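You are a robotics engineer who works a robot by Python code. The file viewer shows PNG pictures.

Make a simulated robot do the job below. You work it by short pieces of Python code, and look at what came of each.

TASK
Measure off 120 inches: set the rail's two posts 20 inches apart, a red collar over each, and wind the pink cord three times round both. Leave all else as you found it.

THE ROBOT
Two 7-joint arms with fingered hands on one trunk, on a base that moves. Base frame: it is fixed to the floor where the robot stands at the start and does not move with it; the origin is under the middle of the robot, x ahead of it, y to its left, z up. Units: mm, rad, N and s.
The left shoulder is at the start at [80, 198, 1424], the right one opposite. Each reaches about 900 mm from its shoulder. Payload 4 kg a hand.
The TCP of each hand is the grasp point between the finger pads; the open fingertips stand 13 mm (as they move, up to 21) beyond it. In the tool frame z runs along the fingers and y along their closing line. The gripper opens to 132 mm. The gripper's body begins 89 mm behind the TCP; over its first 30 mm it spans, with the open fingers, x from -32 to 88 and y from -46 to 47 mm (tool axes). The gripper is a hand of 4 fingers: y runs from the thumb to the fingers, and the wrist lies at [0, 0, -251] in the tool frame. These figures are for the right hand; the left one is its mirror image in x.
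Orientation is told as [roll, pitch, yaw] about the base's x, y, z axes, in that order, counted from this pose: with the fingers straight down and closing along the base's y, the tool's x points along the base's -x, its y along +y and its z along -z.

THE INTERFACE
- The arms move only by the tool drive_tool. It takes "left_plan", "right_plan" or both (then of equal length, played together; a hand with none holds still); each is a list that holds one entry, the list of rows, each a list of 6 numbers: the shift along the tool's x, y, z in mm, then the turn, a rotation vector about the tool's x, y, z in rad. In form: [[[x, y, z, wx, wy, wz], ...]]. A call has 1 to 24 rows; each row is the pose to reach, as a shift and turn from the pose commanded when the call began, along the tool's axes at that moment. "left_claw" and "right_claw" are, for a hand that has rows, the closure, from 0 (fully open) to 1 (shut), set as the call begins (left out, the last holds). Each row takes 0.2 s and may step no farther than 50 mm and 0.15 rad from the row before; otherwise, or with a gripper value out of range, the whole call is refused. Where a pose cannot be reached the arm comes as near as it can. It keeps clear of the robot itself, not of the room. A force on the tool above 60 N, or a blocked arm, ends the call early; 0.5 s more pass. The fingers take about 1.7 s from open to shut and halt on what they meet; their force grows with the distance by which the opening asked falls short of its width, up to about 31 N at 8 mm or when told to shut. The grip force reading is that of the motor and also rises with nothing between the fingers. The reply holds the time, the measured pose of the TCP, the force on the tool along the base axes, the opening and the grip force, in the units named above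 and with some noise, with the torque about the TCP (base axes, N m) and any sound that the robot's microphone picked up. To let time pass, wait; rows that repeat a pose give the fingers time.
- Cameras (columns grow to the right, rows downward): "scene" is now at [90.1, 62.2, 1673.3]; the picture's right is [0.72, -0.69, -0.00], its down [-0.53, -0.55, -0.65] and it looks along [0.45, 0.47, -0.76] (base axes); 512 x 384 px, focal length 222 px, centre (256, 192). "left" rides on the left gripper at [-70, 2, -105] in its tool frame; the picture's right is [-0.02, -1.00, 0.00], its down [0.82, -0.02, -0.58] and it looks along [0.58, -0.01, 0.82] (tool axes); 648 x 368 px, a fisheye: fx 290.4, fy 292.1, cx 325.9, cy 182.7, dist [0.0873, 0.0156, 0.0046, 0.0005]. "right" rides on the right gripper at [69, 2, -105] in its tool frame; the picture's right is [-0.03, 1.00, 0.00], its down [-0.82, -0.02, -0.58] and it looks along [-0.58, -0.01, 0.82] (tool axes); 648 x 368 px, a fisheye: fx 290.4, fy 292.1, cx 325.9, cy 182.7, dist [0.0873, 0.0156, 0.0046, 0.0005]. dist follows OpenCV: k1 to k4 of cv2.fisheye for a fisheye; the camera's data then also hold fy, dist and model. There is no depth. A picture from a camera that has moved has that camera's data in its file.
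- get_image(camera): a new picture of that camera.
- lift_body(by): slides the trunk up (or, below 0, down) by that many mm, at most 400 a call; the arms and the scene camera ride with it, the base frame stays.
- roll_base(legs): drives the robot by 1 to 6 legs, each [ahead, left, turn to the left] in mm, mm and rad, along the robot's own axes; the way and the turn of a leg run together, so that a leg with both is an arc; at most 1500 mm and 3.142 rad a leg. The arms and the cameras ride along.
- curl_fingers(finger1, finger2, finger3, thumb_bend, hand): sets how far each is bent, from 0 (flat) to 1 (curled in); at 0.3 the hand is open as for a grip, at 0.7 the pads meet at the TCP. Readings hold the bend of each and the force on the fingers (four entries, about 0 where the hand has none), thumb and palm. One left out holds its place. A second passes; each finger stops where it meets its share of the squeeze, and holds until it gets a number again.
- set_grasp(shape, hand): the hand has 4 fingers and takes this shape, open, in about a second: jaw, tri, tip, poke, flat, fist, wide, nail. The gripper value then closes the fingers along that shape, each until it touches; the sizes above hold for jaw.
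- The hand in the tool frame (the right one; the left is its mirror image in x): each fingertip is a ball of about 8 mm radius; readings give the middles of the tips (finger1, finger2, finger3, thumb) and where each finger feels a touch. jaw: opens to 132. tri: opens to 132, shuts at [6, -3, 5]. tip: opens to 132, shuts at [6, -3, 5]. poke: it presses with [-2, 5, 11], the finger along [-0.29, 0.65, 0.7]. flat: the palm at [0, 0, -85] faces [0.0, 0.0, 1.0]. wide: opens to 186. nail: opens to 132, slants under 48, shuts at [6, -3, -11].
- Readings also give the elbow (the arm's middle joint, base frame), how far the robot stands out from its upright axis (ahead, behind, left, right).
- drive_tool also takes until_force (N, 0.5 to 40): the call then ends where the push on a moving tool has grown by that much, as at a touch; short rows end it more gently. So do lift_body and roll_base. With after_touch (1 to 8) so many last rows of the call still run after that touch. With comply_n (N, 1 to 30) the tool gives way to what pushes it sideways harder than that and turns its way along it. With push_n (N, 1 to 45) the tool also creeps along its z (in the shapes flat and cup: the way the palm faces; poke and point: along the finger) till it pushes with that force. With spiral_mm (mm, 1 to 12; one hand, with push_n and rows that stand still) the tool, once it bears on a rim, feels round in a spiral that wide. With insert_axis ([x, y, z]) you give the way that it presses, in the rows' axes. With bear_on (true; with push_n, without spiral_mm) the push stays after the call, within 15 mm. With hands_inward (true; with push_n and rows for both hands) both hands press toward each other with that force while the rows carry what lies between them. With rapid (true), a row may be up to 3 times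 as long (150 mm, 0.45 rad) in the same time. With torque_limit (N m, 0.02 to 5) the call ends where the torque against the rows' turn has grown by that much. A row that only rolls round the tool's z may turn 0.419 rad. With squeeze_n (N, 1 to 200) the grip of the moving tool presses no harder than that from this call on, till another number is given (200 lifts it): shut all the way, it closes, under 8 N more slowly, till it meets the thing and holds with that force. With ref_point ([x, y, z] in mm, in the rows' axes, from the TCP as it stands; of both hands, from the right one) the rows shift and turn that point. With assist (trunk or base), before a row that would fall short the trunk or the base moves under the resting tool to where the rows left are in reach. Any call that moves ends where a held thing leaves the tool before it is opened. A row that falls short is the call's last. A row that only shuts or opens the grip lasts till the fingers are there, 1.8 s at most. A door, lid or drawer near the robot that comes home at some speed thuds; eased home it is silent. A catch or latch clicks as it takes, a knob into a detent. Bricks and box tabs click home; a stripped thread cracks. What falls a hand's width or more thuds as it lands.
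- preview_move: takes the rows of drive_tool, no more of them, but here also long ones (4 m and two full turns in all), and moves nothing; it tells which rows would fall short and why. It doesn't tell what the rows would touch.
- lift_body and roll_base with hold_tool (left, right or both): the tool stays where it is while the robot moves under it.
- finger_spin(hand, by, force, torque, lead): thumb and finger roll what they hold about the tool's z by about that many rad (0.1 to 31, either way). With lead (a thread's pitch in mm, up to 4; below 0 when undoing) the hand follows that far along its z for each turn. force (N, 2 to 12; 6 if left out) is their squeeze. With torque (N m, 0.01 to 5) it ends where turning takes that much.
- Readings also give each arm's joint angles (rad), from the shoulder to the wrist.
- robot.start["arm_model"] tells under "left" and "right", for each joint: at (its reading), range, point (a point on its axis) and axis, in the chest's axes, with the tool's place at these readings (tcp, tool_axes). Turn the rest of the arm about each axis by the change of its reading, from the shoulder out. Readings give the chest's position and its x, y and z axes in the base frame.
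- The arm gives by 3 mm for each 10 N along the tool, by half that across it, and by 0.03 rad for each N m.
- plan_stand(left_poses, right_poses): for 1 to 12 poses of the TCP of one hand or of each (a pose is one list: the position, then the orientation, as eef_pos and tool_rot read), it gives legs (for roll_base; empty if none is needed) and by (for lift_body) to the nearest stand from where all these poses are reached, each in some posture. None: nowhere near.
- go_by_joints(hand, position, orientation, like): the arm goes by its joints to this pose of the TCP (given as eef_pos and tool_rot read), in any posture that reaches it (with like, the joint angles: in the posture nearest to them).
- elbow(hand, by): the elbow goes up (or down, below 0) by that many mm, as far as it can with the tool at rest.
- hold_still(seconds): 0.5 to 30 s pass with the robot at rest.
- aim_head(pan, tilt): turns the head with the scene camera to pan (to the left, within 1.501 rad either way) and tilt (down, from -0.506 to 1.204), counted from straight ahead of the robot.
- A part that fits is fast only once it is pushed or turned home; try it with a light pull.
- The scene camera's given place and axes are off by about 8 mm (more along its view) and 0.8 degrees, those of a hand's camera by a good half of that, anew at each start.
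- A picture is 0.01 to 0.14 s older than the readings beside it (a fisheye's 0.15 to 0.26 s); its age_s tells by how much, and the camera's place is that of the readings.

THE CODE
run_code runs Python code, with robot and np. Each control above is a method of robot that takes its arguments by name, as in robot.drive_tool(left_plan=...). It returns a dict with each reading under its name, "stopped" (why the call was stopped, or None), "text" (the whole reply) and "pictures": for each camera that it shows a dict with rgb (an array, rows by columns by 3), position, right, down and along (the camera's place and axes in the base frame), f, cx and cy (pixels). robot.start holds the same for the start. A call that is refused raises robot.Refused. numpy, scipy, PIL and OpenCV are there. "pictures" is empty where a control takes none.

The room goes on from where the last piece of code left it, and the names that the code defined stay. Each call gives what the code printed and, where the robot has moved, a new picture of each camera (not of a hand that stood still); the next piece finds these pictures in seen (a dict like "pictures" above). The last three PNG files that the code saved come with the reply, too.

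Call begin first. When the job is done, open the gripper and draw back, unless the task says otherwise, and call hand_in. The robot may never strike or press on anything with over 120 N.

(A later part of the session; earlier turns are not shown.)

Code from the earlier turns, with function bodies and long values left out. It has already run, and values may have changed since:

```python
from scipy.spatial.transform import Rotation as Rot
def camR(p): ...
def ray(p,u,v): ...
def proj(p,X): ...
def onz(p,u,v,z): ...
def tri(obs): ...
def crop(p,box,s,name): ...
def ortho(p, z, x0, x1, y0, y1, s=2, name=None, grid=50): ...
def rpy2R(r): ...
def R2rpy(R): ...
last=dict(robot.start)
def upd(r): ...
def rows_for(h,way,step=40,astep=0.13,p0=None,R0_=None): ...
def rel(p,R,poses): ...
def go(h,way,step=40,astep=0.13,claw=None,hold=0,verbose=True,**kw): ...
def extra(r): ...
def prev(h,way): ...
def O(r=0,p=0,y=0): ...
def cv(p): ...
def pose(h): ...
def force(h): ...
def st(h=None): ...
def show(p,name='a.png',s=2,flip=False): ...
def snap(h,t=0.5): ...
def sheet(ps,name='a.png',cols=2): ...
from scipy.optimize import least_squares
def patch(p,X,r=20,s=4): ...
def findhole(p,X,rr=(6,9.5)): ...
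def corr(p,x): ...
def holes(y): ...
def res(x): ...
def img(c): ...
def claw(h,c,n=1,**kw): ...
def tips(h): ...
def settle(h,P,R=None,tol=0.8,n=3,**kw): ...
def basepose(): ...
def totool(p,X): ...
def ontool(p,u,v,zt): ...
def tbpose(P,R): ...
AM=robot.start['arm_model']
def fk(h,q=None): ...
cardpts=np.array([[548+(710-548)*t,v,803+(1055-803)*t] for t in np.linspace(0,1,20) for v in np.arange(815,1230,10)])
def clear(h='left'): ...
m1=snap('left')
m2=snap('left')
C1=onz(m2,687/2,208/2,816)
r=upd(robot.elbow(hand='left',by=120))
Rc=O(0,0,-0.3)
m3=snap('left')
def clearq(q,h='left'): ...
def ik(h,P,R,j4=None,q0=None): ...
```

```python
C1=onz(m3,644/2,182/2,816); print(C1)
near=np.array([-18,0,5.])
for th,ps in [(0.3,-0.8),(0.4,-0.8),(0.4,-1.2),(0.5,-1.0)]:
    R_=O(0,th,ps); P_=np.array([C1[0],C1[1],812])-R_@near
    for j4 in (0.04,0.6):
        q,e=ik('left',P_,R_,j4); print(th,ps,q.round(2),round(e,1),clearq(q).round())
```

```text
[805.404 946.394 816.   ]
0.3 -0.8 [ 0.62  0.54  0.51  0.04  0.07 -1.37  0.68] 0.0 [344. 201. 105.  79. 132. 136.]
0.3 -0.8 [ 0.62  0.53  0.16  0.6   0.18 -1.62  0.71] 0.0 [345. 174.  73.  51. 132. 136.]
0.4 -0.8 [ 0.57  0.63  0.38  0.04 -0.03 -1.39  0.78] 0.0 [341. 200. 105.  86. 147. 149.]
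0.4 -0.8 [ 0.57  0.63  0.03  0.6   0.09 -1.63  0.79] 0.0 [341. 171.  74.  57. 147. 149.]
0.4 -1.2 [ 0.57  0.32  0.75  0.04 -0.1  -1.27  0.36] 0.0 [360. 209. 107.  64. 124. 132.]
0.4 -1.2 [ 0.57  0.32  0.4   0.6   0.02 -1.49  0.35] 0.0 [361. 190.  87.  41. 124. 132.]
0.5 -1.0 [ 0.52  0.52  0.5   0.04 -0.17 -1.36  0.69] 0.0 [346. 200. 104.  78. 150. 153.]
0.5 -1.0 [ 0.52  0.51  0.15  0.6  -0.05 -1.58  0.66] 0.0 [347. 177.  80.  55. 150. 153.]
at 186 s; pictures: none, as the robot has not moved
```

```python
go('left',[([850,920,1000],Rc),([880,700,1020],O(0,0,-0.8)),([780,620,1020],O(0,0,-0.8))],verbose=False); print(clear())
print(fk('right')[0])
r=upd(robot.roll_base(legs=[[55,-15,0]])); print(basepose(),r['stopped'],extra(r))
r=upd(robot.roll_base(legs=[[0,0,-0.6]])); print(basepose(),r['stopped'],extra(r)); st()
print(fk('left')[0]);print(fk('right')[0])
upd(robot.aim_head(pan=0.9,tilt=0.95))
for th,ps in [(0,-0.3),(0.3,-0.8),(0.4,-0.8),(0.4,-0.5)]:
    R_=O(0,th,ps); P_=np.array([C1[0],C1[1],812])-R_@near
    for j4 in (0.04,0.6,1.0):
        q,e=ik('left',P_,R_,j4); print(th,ps,q.round(2),round(e,1),clearq(q).round())
```

```text
[490. 349. 286. 274. 256. 208.]
[[ 433.408  217.049 1512.355]
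 [ 433.413  217.229 1412.255]
 [ 427.977  227.158 1244.706]
 [ 503.676   92.306 1170.065]
 [ 552.514    5.206 1199.298]
 [ 633.985 -140.121 1322.998]
 [ 654.613 -139.827 1256.108]
 [ 708.201 -139.035 1082.913]]
[409.751 400.107   0.005] None []
[410.431 401.609  -0.596] None []
left T pos [ 874.3  328.9 1018.4] rot [ 0.003  0.005 -1.399] F [-0.  -0.6  0.5] w 41.9 gf 0.0 ff [0.0, 0.0, 0.0, 0.0, 0.1, 0.1]
right T pos [ 392.1 -259.7 1080.1] rot [ 0.005 -0.302 -0.597] F [ 0.4 -0.3 -0.2] w 131.7 gf 0.0 ff [0.1, 0.0, 0.0, 0.0, 0.0, 0.1]
[[ 584.325  516.693 1513.851]
 [ 584.496  516.897 1413.751]
 [ 490.756  579.591 1289.405]
 [ 620.231  493.723 1216.027]
 [ 706.812  436.231 1209.946]
 [ 872.004  326.26  1270.378]
 [ 872.312  326.724 1200.38 ]
 [ 872.883  327.922 1019.084]]
[[ 362.812  189.642 1512.819]
 [ 362.99   189.834 1412.719]
 [ 364.175  200.674 1245.144]
 [ 350.826   47.555 1168.567]
 [ 342.042  -52.017 1197.444]
 [ 327.3   -218.404 1320.552]
 [ 344.798 -229.694 1253.721]
 [ 390.269 -259.003 1080.68 ]]
0 -0.3 [ 1.73  0.26  0.89  0.04  0.4  -1.41  0.54] 0.0 [343. 196.  98.  63.  78.  97.]
0 -0.3 [ 1.73  0.25  0.54  0.6   0.5  -1.67  0.64] 0.0 [343. 172.  70.  43.  78.  97.]
0 -0.3 [ 1.73  0.42  0.07  1.    0.56 -1.8   0.7 ] 0.0 [328. 162.  59.  29.  78.  97.]
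0.3 -0.8 [ 1.57  0.19  0.95  0.04  0.05 -1.35  0.3 ] 0.0 [351. 206. 114.  89. 132. 136.]
0.3 -0.8 [ 1.57  0.18  0.6   0.6   0.17 -1.59  0.33] 0.0 [351. 185.  94.  72. 132. 136.]
0.3 -0.8 [ 1.57  0.34  0.14  1.    0.23 -1.72  0.35] 0.0 [335. 177.  88.  66. 132. 136.]
0.4 -0.8 [ 1.52  0.18  0.94  0.04 -0.06 -1.35  0.41] 0.0 [352. 208. 121.  99. 147. 149.]
0.4 -0.8 [ 1.52  0.18  0.59  0.6   0.06 -1.58  0.41] 0.0 [353. 189. 104.  85. 147. 149.]
0.4 -0.8 [ 1.52  0.33  0.13  1.    0.12 -1.7   0.42] 0.0 [336. 182. 100.  81. 147. 149.]
0.4 -0.5 [ 1.52  0.36  0.75  0.04  0.   -1.47  0.73] 0.0 [334. 198. 117. 107. 158. 158.]
0.4 -0.5 [ 1.52  0.35  0.4   0.6   0.12 -1.71  0.74] 0.0 [335. 173.  96.  88. 158. 158.]
0.4 -0.5 [ 1.52  0.55 -0.12  1.    0.17 -1.81  0.76] 0.0 [322. 166.  90.  83. 158. 158.]
at 194 s; pictures: scene, right, left
```

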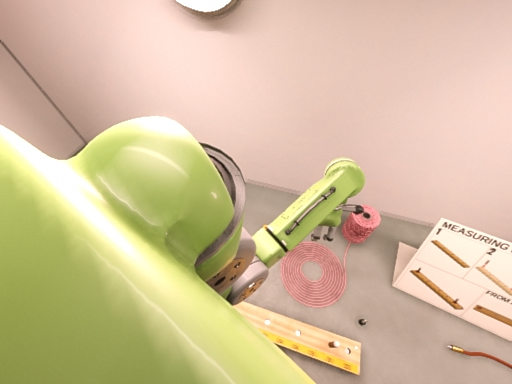

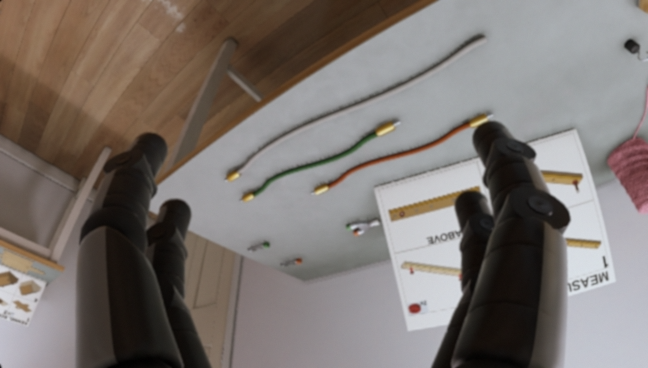

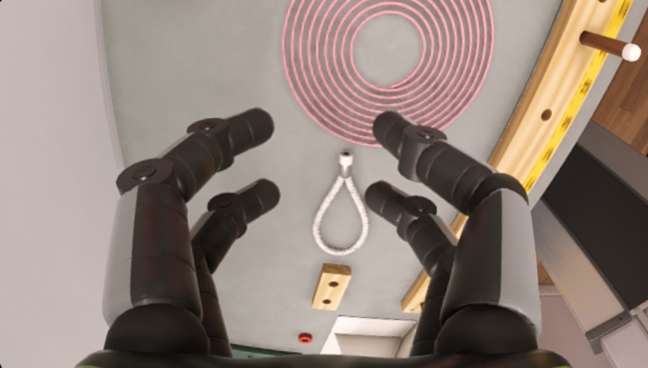

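```python
Rc=O(0,0.5,-0.6)
def P_for(X,R,off=near): return np.array(X,float)-R@off
for X in [(880,620,1020),(860,850,990),(805,946,930),(805,946,890),(805,946,860)]:
    r=go('left',(P_for(X,Rc),Rc),verbose=False,claw=0.62); c_=clear(); print(X,c_,last['left_joint angles'])
    if c_.min()<100: break
n1=snap('left'); show(n1)
```

```text
left T pos [ 873.4  355.7 1017.5] rot [-0.016  0.056 -1.324] F [ 0.   0.  -0.3] w 50.1 gf 0.0 ff [0.0, 0.0, 0.0, 0.0, 0.0, 0.0]
STOPPED stopped in row 3 (left hand): the arm was blocked (arm near the robot's body); the commanded pose is now the measured one
  err 272.4 mm 0.840 rad ["left hand out of reach, approached as far as the arm can: row 3 (row 3: the arm would meet the robot's body; short by 38.0 mm and 0.122 rad)", "left joints allow a turn about the tool's z of: [5.061, -1.047]", 'stops so far: 1', "stopped in row 3 (left hand): the arm was blocked (arm near the robot's body); the commanded pose is now the measured one"]
(880, 620, 1020) [396. 363. 363. 400. 518. 488.] [0.063, -0.737, 1.639, 1.019, 1.026, -2.59, 1.824]
left T pos [ 872.   383.2 1019.9] rot [-0.024  0.073 -1.289] F [ 0.4  0.8 -0.2] w 50.1 gf 0.1 ff [0.0, 0.0, 0.0, 0.0, 0.1, 0.0]
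  err 475.2 mm 0.801 rad ["left hand out of reach, approached as far as the arm can: row 1 (row 1: the arm would meet the robot's body; short by 14.0 mm and 0.017 rad)", "left joints allow a turn about the tool's z of: [4.887, -1.047]", 'stops so far: 1']
(860, 850, 990) [406. 359. 359. 388. 497. 463.] [0.126, -0.792, 1.676, 1.031, 1.037, -2.613, 1.813]
left T pos [ 871.9  383.7 1020.3] rot [-0.024  0.074 -1.291] F [0.  0.6 0.1] w 50.1 gf 0.1 ff [0.0, 0.0, 0.0, 0.0, 0.1, 0.1]
  err 580.3 mm 0.802 rad ["left hand out of reach, approached as far as the arm can: row 1 (row 1: the arm would meet the robot's body; short by 38.0 mm and 0.052 rad)", "left joints allow a turn about the tool's z of: [4.887, 0.0]", 'stops so far: 1']
(805, 946, 930) [406. 359. 359. 388. 496. 462.] [0.127, -0.798, 1.679, 1.033, 1.038, -2.616, 1.813]
left T pos [ 872.1  384.1 1021.3] rot [-0.023  0.071 -1.289] F [ 0.5  0.5 -0.4] w 50.1 gf 0.0 ff [0.0, 0.0, 0.1, 0.0, 0.0, 0.0]
  err 586.9 mm 0.802 rad ["left hand out of reach, approached as far as the arm can: row 1 (row 1: the arm would meet the robot's body; short by 40.0 mm and 0.052 rad)", "left joints allow a turn about the tool's z of: [4.887, 0.0]", 'stops so far: 1']
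(805, 946, 890) [406. 359. 359. 388. 496. 461.] [0.127, -0.798, 1.679, 1.033, 1.038, -2.616, 1.813]
left T pos [ 872.5  383.7 1021.2] rot [-0.023  0.074 -1.288] F [-0.5 -0.3  0. ] w 50.1 gf 0.1 ff [0.1, 0.0, 0.1, 0.0, 0.0, 0.0]
  err 594.0 mm 0.799 rad ["left hand out of reach, approached as far as the arm can: row 1 (row 1: the arm would meet the robot's body; short by 41.0 mm and 0.052 rad)", "left joints allow a turn about the tool's z of: [4.887, -1.047]", 'stops so far: 1']
(805, 946, 860) [406. 359. 359. 388. 496. 462.] [0.127, -0.796, 1.679, 1.031, 1.038, -2.616, 1.813]
at 199 s; pictures: scene, left, a.png
```

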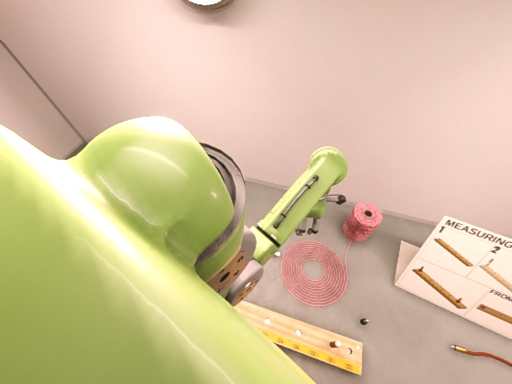

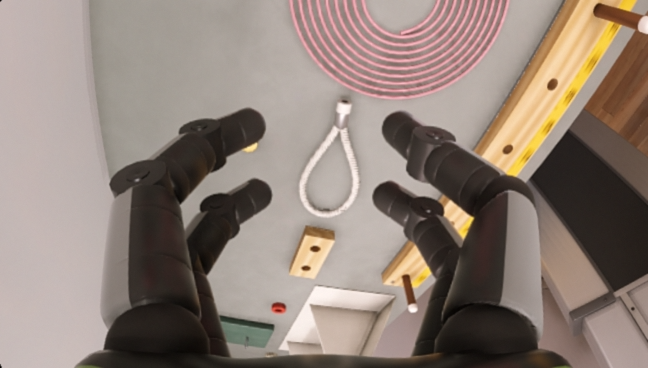

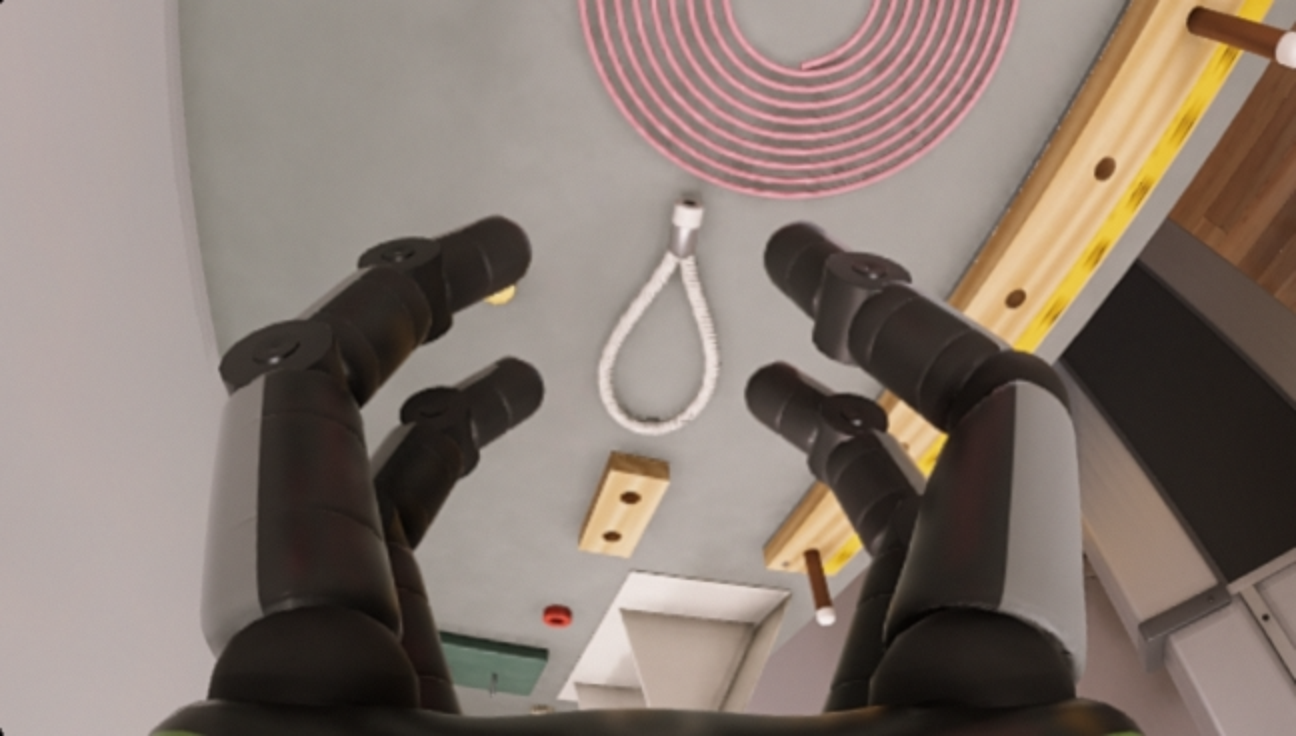

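```python
class Halt(Exception): pass
_go=go
def go(h,way,strict=True,verbose=False,**kw):
    r=_go(h,way,verbose=verbose,**kw)
    if strict and ((r['stopped'] and 'until_force' not in kw) or 'out of reach' in r['text']): raise Halt(str(extra(r)))
    return r
Rv=O(0,0.1,-1.1)
way=[([960,390,1020],None),([960,650,1020],Rv),(P_for((870,850,990),Rc),Rc)]
prev('left',way)
go('left',way,verbose=True); print(clear())
for X in [(805,946,930),(805,946,890),(805,946,860)]:
    r=go('left',(P_for(X,Rc),Rc),step=25); c_=clear(); print(X,c_,last['left_joint angles'])
    if c_.min()<100: break
n1=snap('left'); show(n1)
```

```text
every row is in reach
left fingertips at the last pose, as now bent (base frame): [[716.0, 1019.0, 989.0], [687.0, 1032.0, 1006.0], [660.0, 972.0, 1006.0], [690.0, 959.0, 988.0]]
left T pos [ 857.7  851.9 1003.6] rot [-0.002  0.504 -0.603] F [0.3 0.  0.3] w 50.1 gf 0.1 ff [0.0, 0.1, 0.1, 0.1, 0.0, 0.0]
  err 5.8 mm 0.005 rad ["left joints allow a turn about the tool's z of: [4.363, -1.92]", 'stops so far: 1']
[379. 249. 210. 210. 245. 155.]
(805, 946, 930) [357. 199. 131. 128. 159. 120.] [1.477, 0.075, 0.883, 0.721, 0.223, -2.112, 0.75]
(805, 946, 890) [352. 194. 122. 117. 155. 139.] [1.468, 0.108, 0.789, 0.686, 0.161, -1.991, 0.738]
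(805, 946, 860) [346. 188. 115. 108. 157. 151.] [1.468, 0.157, 0.7, 0.641, 0.108, -1.89, 0.726]
at 207 s; pictures: scene, left, a.png
```

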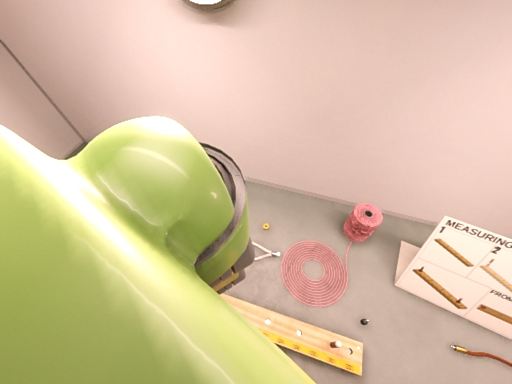

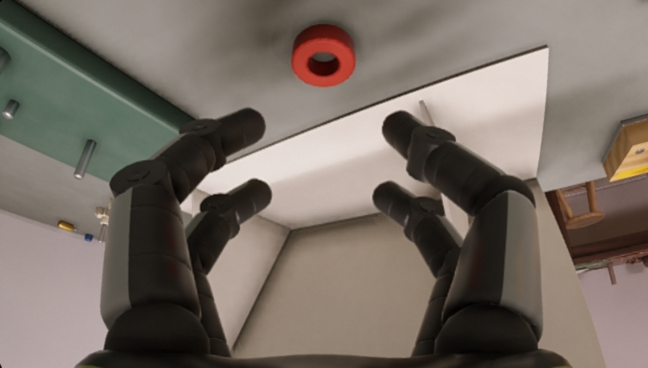

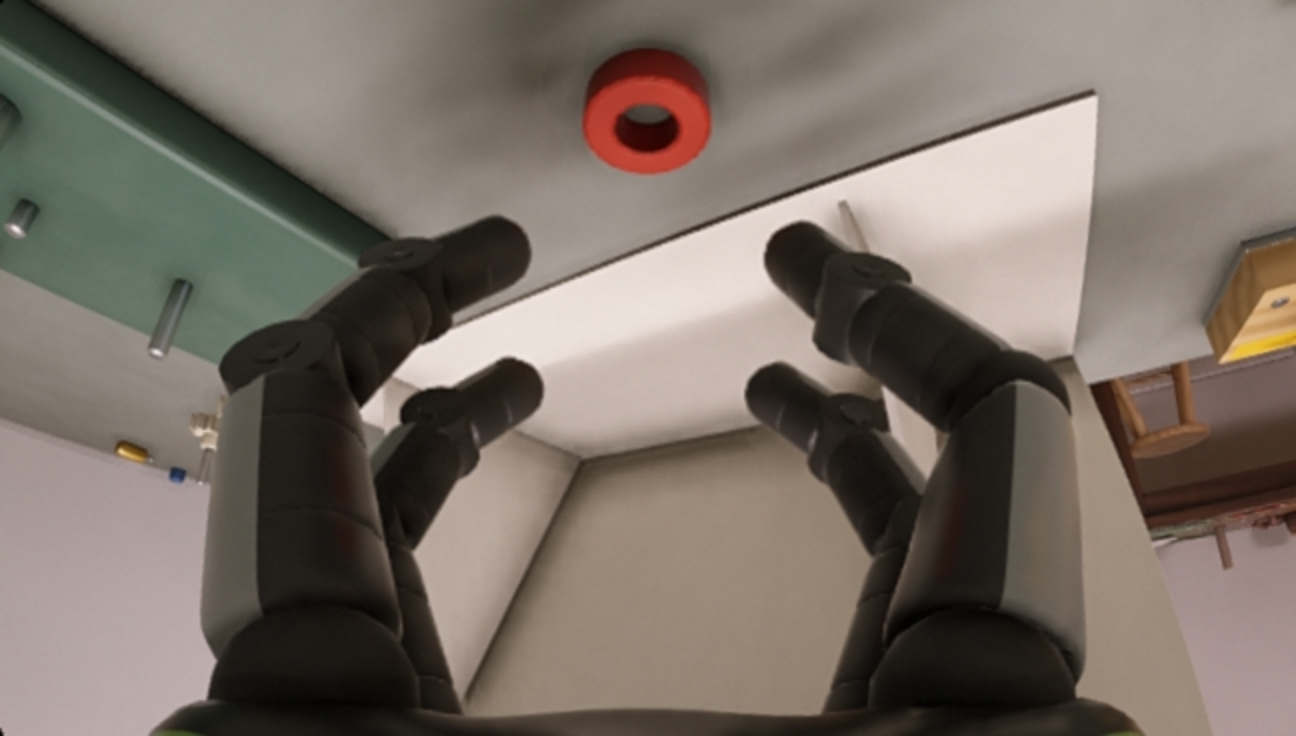

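```python
print(tri([(n1,647/2,126/2),(m3,644/2,182/2),(m2,687/2,208/2)]))
C1=onz(n1,647/2,126/2,816); print(C1)
r=upd(robot.elbow(hand='left',by=40)); print(clear())
go('left',(P_for((C1[0],C1[1],830),Rc),Rc),step=15,hold=1); print(clear(),tips('left'))
r=go('left',(P_for((C1[0],C1[1],803),Rc),Rc),step=3,until_force=2.5); print(clear(),tips('left'))
n2=snap('left'); show(n2)
```

```text
(array([804.467, 946.551, 814.29 ]), [array([0.4, 0.3]), array([0.2, 0.5]), array([-0.3, -0.7])])
[805.991 945.772 816.   ]
[356. 204. 129. 120. 158. 152.]
[348. 196. 121. 113. 165. 164.] [[824.991 974.003 832.789]
 [798.638 992.031 849.849]
 [760.795 936.375 849.367]
 [788.693 918.503 831.769]]
left T pos [797.2 954.3 822.8] rot [-0.002  0.498 -0.6  ] F [0.  0.2 1.3] w 50.2 gf 0.1 ff [1.2, 0.0, 0.0, 0.1, 0.1, 0.1]
STOPPED stopped in row 9 (left hand): the force on the tool changed by as much as was asked; the commanded pose now lies on the row's line, as far along as the tool got
  err 7.2 mm 0.003 rad ["left joints allow a turn about the tool's z of: [3.665, -2.269]", 'stops so far: 1', "stopped in row 9 (left hand): the force on the tool changed by as much as was asked; the commanded pose now lies on the row's line, as far along as the tool got"]
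[341. 190. 117. 109. 174. 174.] [[827.322 974.28  810.461]
 [800.955 992.318 827.489]
 [763.061 936.699 826.889]
 [790.974 918.816 809.326]]
at 212 s; pictures: scene, left, a.png
```

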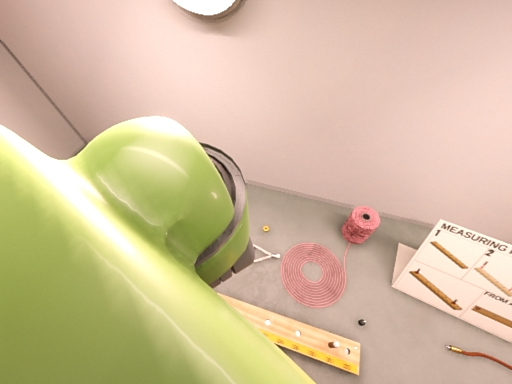

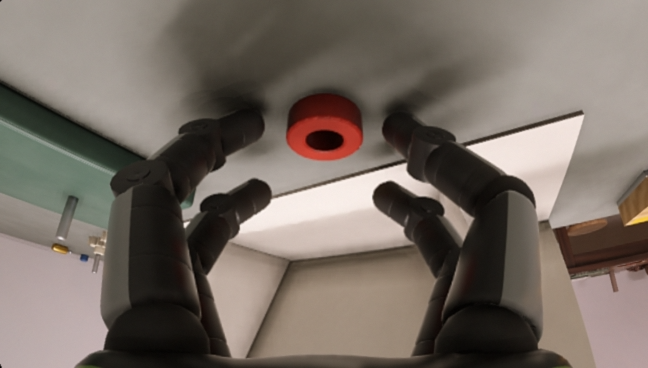

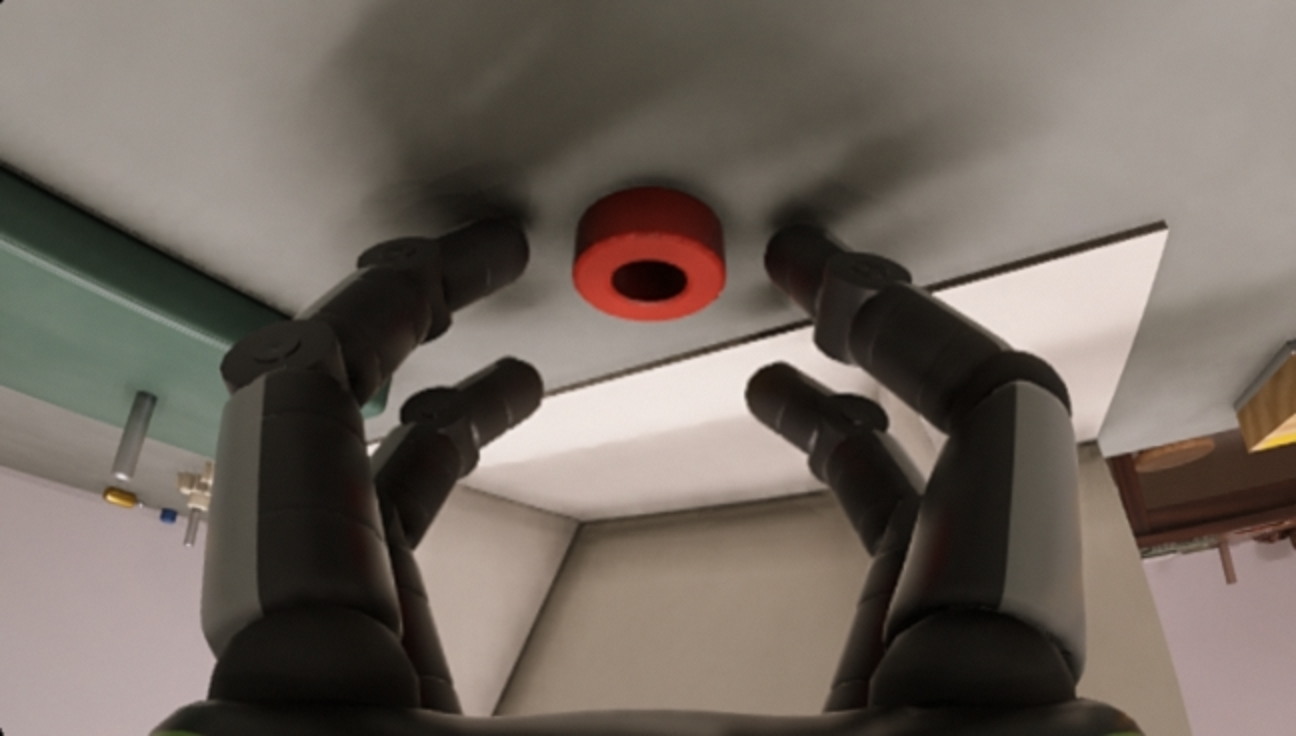

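```python
ZT=802
C1=onz(n2,649/2,276/2,816); print(C1, tri([(n1,647/2,126/2),(n2,649/2,276/2),(m3,644/2,182/2)]))
go('left',(P_for((C1[0],C1[1],812),Rc),Rc),step=3,hold=2); print(tips('left'))
claw('left',1.0,squeeze_n=10); claw('left',1.0,n=6); st('left'); print(last['left_fingertips'])
n3=snap('left')
p,R=pose('left'); go('left',(p+[0,0,40],None),step=8); st('left')
n4=snap('left'); show(n3,'a.png'); show(n4,'b.png')
```

```text
[808.663 943.038 816.   ] (array([803.976, 946.766, 812.384]), [array([ 0.6, -1.4]), array([-1.2,  1. ]), array([0.1, 0.4])])
[[826.805 969.342 812.778]
 [801.608 988.642 830.689]
 [763.713 933.023 830.089]
 [791.626 915.139 812.526]]
left T pos [797.8 950.7 825.8] rot [-0.002  0.499 -0.6  ] F [-0.2  0.4 -0.2] w 14.3 gf 9.6 ff [6.7, 0.0, 0.0, 0.1, 6.9, 0.0]
[[-17.8, 21.8, 4.8], [18.3, 4.1, 5.4], [18.5, -6.9, 5.5], [-18.9, -17.6, 5.5]]
left T pos [797.  949.9 865.9] rot [-0.     0.498 -0.6  ] F [0.1 0.6 0.9] w 14.0 gf 10.0 ff [7.5, 0.0, 0.0, 0.0, 7.8, 0.0]
at 219 s; pictures: scene, left, a.png, b.png
```

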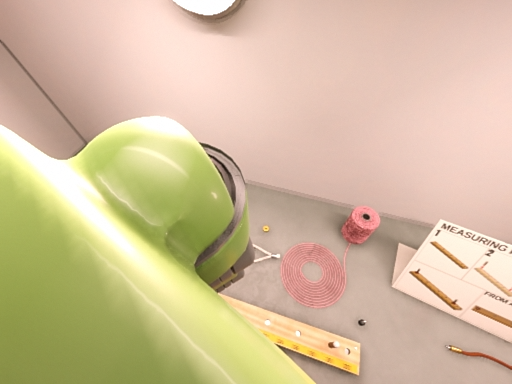

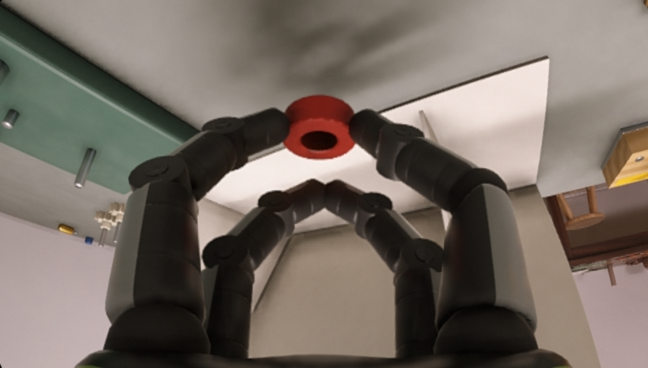

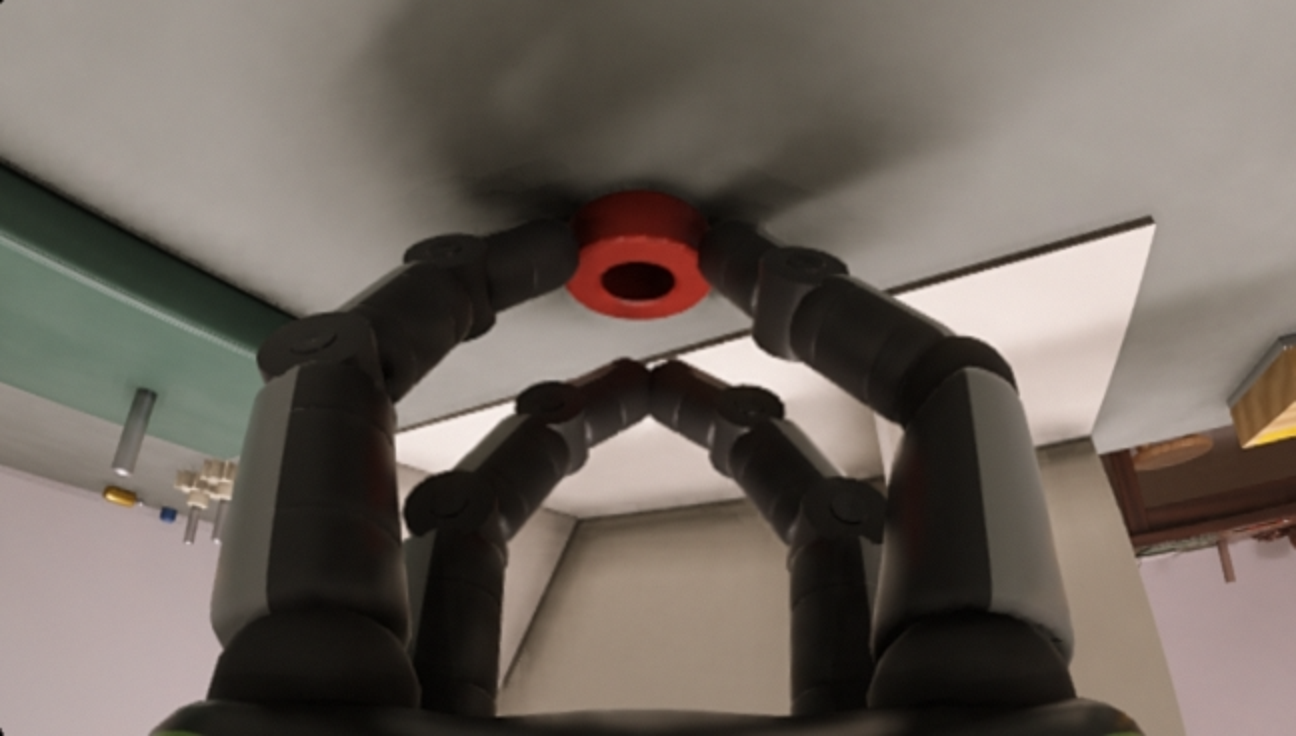

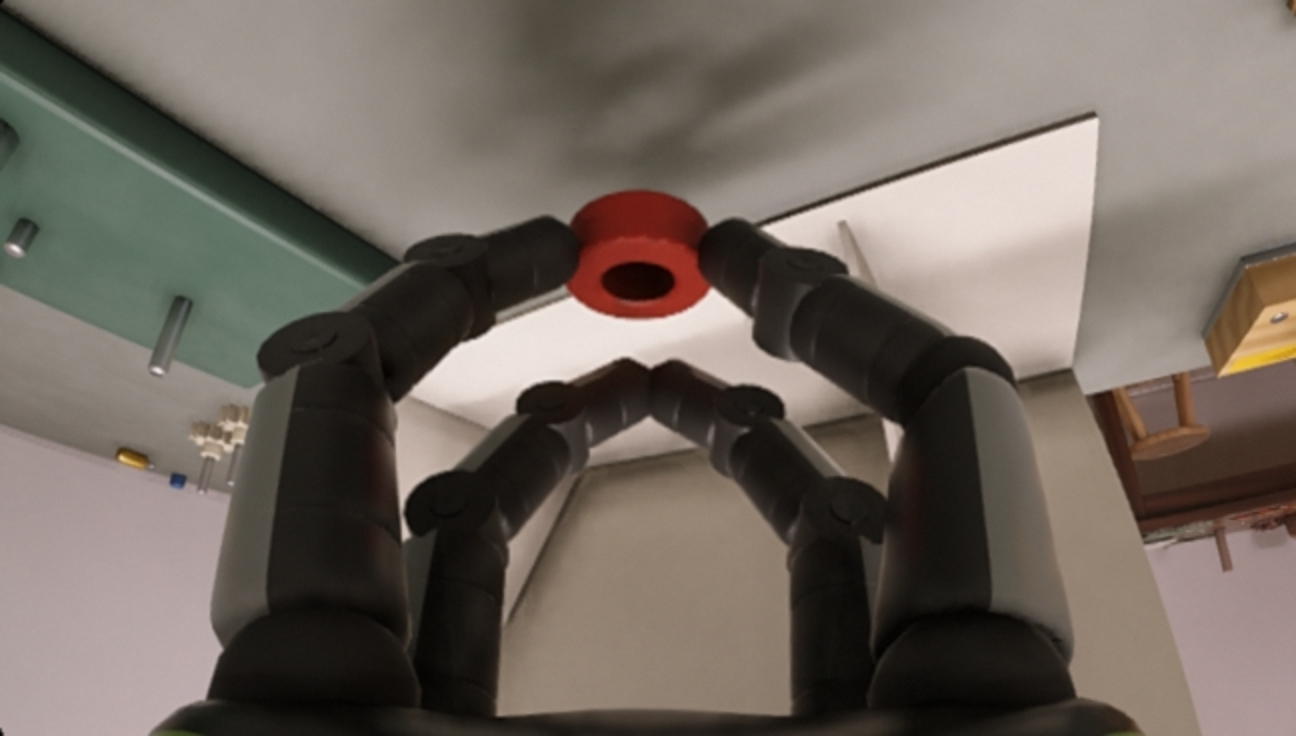

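```python
p,R=pose('left')
go('left',(P_for((900,800,835),Rc),None),step=15); print(clear()); st('left')
r=go('left',(P_for((900,800,806),Rc),None),step=3,until_force=2.5); print(tips('left'))
claw('left',0.62,n=3)
p,R=pose('left'); go('left',(p+[0,0,60],None),step=15)
o1=snap('left'); show(o1,'a.png')
```

```text
[369. 254. 214. 214. 261. 250.]
left T pos [888.7 806.3 847.3] rot [ 0.     0.504 -0.6  ] F [-0.   0.4 -0.1] w 14.0 gf 10.6 ff [7.5, 0.1, 0.0, 0.1, 7.7, 0.0]
left T pos [888.6 808.8 825.5] rot [ 0.     0.502 -0.6  ] F [-1.3 -0.6  1.1] w 14.1 gf 10.3 ff [7.8, 0.1, 0.0, 0.0, 7.7, 0.0]
STOPPED stopped in row 10 (left hand): the force on the tool changed by as much as was asked; the commanded pose now lies on the row's line, as far along as the tool got
  err 6.6 mm 0.002 rad ["left joints allow a turn about the tool's z of: [4.014, -1.745]", 'stops so far: 1', "stopped in row 10 (left hand): the force on the tool changed by as much as was asked; the commanded pose now lies on the row's line, as far along as the tool got"]
[[911.834 819.276 812.727]
 [875.483 822.699 829.572]
 [869.088 813.746 829.58 ]
 [890.105 786.403 811.584]]
at 228 s; pictures: scene, left, a.png
```

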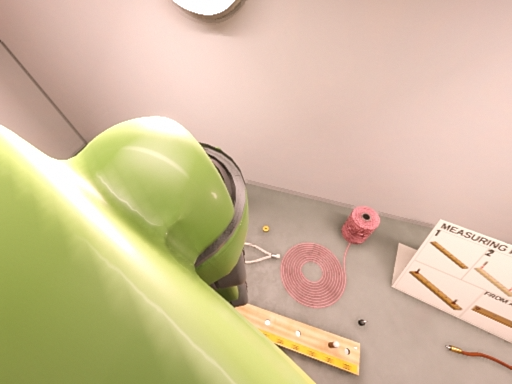

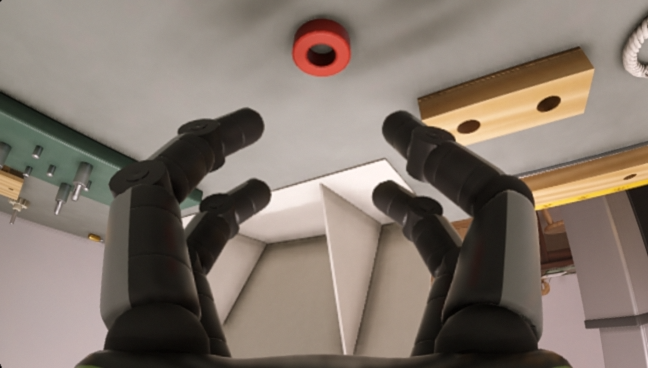

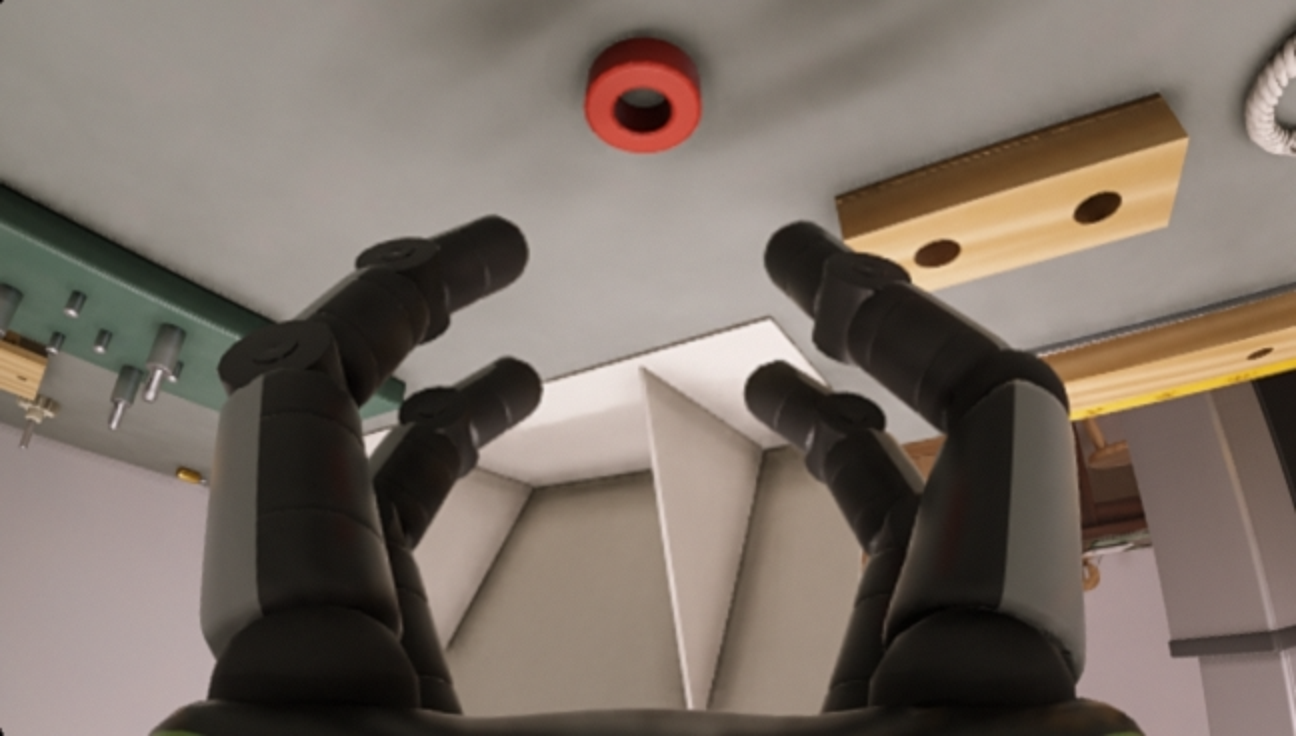

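```python
C1=onz(o1,644/2,111/2,814); print(C1)
way=[([900,820,950],O(0,0.3,-0.8)),([980,880,950],O(0,0.2,-2.3))]
prev('left',way)
go('left',way,verbose=True); print(clear())
o2=snap('left'); show(o2)
```

```text
[891.972 806.593 814.   ]
every row is in reach
left fingertips at the last pose, as now bent (base frame): [[825.0, 1010.0, 941.0], [844.0, 1040.0, 948.0], [788.0, 1075.0, 947.0], [768.0, 1044.0, 940.0]]
left T pos [979.5 880.5 949.1] rot [ 0.     0.198 -2.298] F [ 0.1 -0.2 -0.5] w 49.6 gf 0.0 ff [0.0, 0.0, 0.0, 0.0, 0.1, 0.0]
  err 1.2 mm 0.003 rad ["left joints allow a turn about the tool's z of: [2.094, -4.014]", 'stops so far: 1']
[367. 230. 182. 182. 254. 251.]
at 231 s; pictures: scene, left, a.png
```

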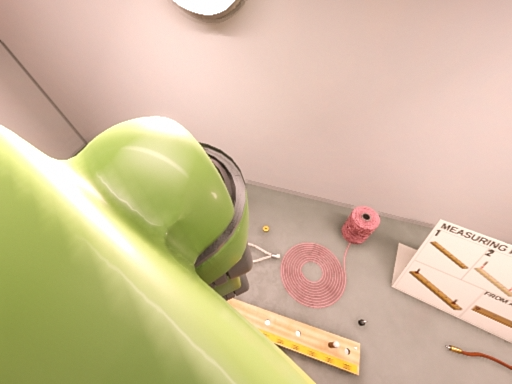

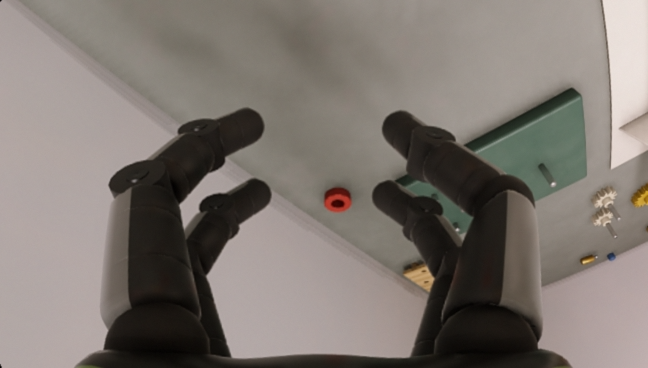

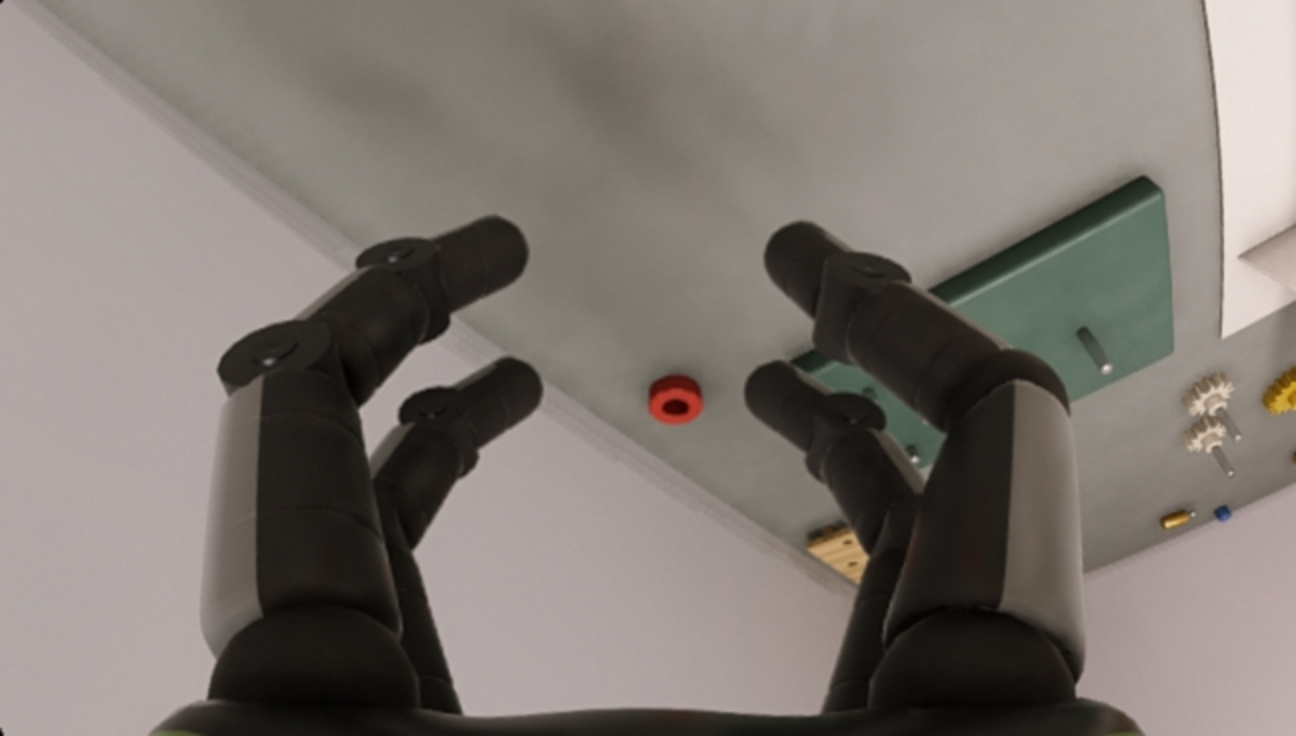

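```python
C2=onz(o2,676/2,406/2,813); print(C2)
print('back edge',[onz(o2,u/2,v/2,ZT).round() for u,v in [(60,15),(345,238),(560,393),(760,530)]])
print('wall line',[onz(o2,u/2,v/2,ZT).round() for u,v in [(30,15),(330,250),(550,405)]])
print('green',onz(o2,790/2,363/2,818),onz(o2,1163/2,192/2,818))
for th,ps in [(0.45,-2.6),(0.6,-2.6),(0.7,-2.5),(0.6,-2.9)]:
    R_=O(0,th,ps); P_=P_for((C2[0],C2[1],811),R_)
    pts=np.array([[18,33,5],[18,-33,5],[18,55,-35],[18,-55,-35],[-18,55,-35],[-18,-55,-35]])@R_.T+P_
    print(th,ps,'max u',pts[:,0].max()+9,'wrist',P_+R_@[0,0,-251], np.linalg.norm((P_+R_@[0,0,-251])[:2]-[585,517]))
    prev('left',(P_,R_))
print(last['trunk travel left (down, up)'])
```

```text
[1087.058 1032.302  813.   ]
back edge [array([1138.,  656.,  802.]), array([1141.,  829.,  802.]), array([1143.,  986.,  802.]), array([1146., 1227.,  802.])]
wall line [array([1149.,  640.,  802.]), array([1155.,  827.,  802.]), array([1157.,  990.,  802.])]
green [1011.435 1039.552  818.   ] [ 796.135 1060.093  818.   ]
0.45 -2.6 max u 1140.8465749331008 wrist [1005.531  983.255 1049.344] 627.8855373599619
left hand would fall short: row 1 (row 1: the arm is stretched; short by 93.0 mm and 0.157 rad; the last pose is in reach with the trunk moved by -200.0 mm; with assist the robot looks for a place from which the rows are in reach)
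left fingertips at the last pose, as now bent (base frame): [[908.0, 1186.0, 812.0], [932.0, 1207.0, 827.0], [889.0, 1257.0, 826.0], [863.0, 1235.0, 811.0]]
0.6 -2.6 max u 1138.529536134907 wrist [ 975.926  965.445 1032.449] 594.9169096983933
left hand would fall short: row 1 (row 1: the arm is stretched; short by 72.0 mm and 0.157 rad; the last pose is in reach with the trunk moved by -150.0 mm; with assist the robot looks for a place from which the rows are in reach)
left fingertips at the last pose, as now bent (base frame): [[908.0, 1186.0, 812.0], [930.0, 1205.0, 832.0], [887.0, 1255.0, 831.0], [863.0, 1235.0, 811.0]]
0.7 -2.5 max u 1137.8665662668561 wrist [ 965.963  941.841 1018.396] 570.6337084936264
left hand would fall short: row 1 (row 1: the arm is stretched; short by 58.0 mm and 0.14 rad; the last pose is in reach with the trunk moved by -100.0 mm; with assist the robot looks for a place from which the rows are in reach)
left fingertips at the last pose, as now bent (base frame): [[910.0, 1188.0, 812.0], [929.0, 1208.0, 835.0], [881.0, 1254.0, 834.0], [861.0, 1232.0, 811.0]]
0.6 -2.9 max u 1132.802458460977 wrist [ 961.132 1001.273 1032.449] 613.1847567086226
left hand would fall short: row 1 (row 1: the arm is stretched; short by 79.0 mm and 0.244 rad; the last pose is in reach with the trunk moved by -200.0 mm; with assist the robot looks for a place from which the rows are in reach)
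left fingertips at the last pose, as now bent (base frame): [[899.0, 1180.0, 812.0], [926.0, 1192.0, 832.0], [900.0, 1253.0, 831.0], [872.0, 1240.0, 811.0]]
[-830.0, 10.0]
at 231 s; pictures: scene
```

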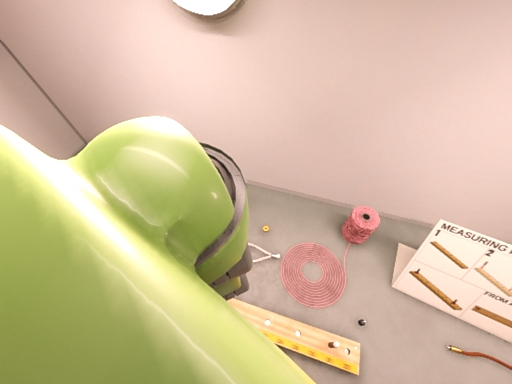

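```python
r=upd(robot.lift_body(by=-170,hold_tool='left')); print(extra(r)); st(); print(fk('left')[0]); print(clear())
Rd=O(0,0.6,-2.6)
prev('left',[(P_for((C2[0],C2[1],880),Rd),Rd),(P_for((C2[0],C2[1],808),Rd),Rd)])
go('left',(P_for((1060,1000,900),Rd),Rd),step=25); print(clear())
o3=snap('left')
go('left',(P_for((C2[0],C2[1],860),Rd),Rd),step=15,until_force=4); print(clear()); st('left')
o4=snap('left'); show(o3,'a.png'); show(o4,'b.png')
```

```text
['right hand out of reach, approached as far as the arm can: row 1', 'stops so far: 1']
left T pos [978.9 880.  948.7] rot [-0.001  0.197 -2.298] F [ 0.3 -0.7  0.1] w 49.6 gf 0.1 ff [0.0, 0.0, 0.0, 0.1, 0.0, 0.0]
right T pos [ 393.7 -258.2  923.3] rot [ 0.005 -0.3   -0.595] F [ 1.  -0.7  0. ] w 131.7 gf 0.1 ff [0.1, 0.0, 0.0, 0.0, 0.0, 0.1]
[[ 585.698  517.641 1376.743]
 [ 585.723  517.694 1276.643]
 [ 597.705  528.587 1109.56 ]
 [ 725.234  643.716 1110.58 ]
 [ 802.401  713.439 1115.236]
 [ 944.279  841.548 1195.784]
 [ 953.324  851.937 1127.152]
 [ 976.733  878.682  949.368]]
[312. 181. 150. 150. 254. 251.]
every row is in reach
left fingertips at the last pose, as now bent (base frame): [[906.0, 1185.0, 809.0], [928.0, 1205.0, 830.0], [885.0, 1255.0, 829.0], [862.0, 1234.0, 809.0]]
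[260. 123. 105. 112. 246. 271.]
left T pos [1098.5 1035.7  877.4] rot [ 0.004  0.602 -2.603] F [0.6 0.2 0.4] w 49.6 gf 0.0 ff [0.0, 0.0, 0.0, 0.1, 0.0, 0.1]
  err 4.3 mm 0.007 rad ["left joints allow a turn about the tool's z of: [1.396, -4.712]", 'stops so far: 1']
[236. 122. 115. 132. 267. 301.]
left T pos [1098.5 1035.7  877.4] rot [ 0.004  0.602 -2.603] F [0.6 0.2 0.4] w 49.6 gf 0.0 ff [0.0, 0.0, 0.0, 0.1, 0.0, 0.1]
at 243 s; pictures: scene, right, left, a.png, b.png
```

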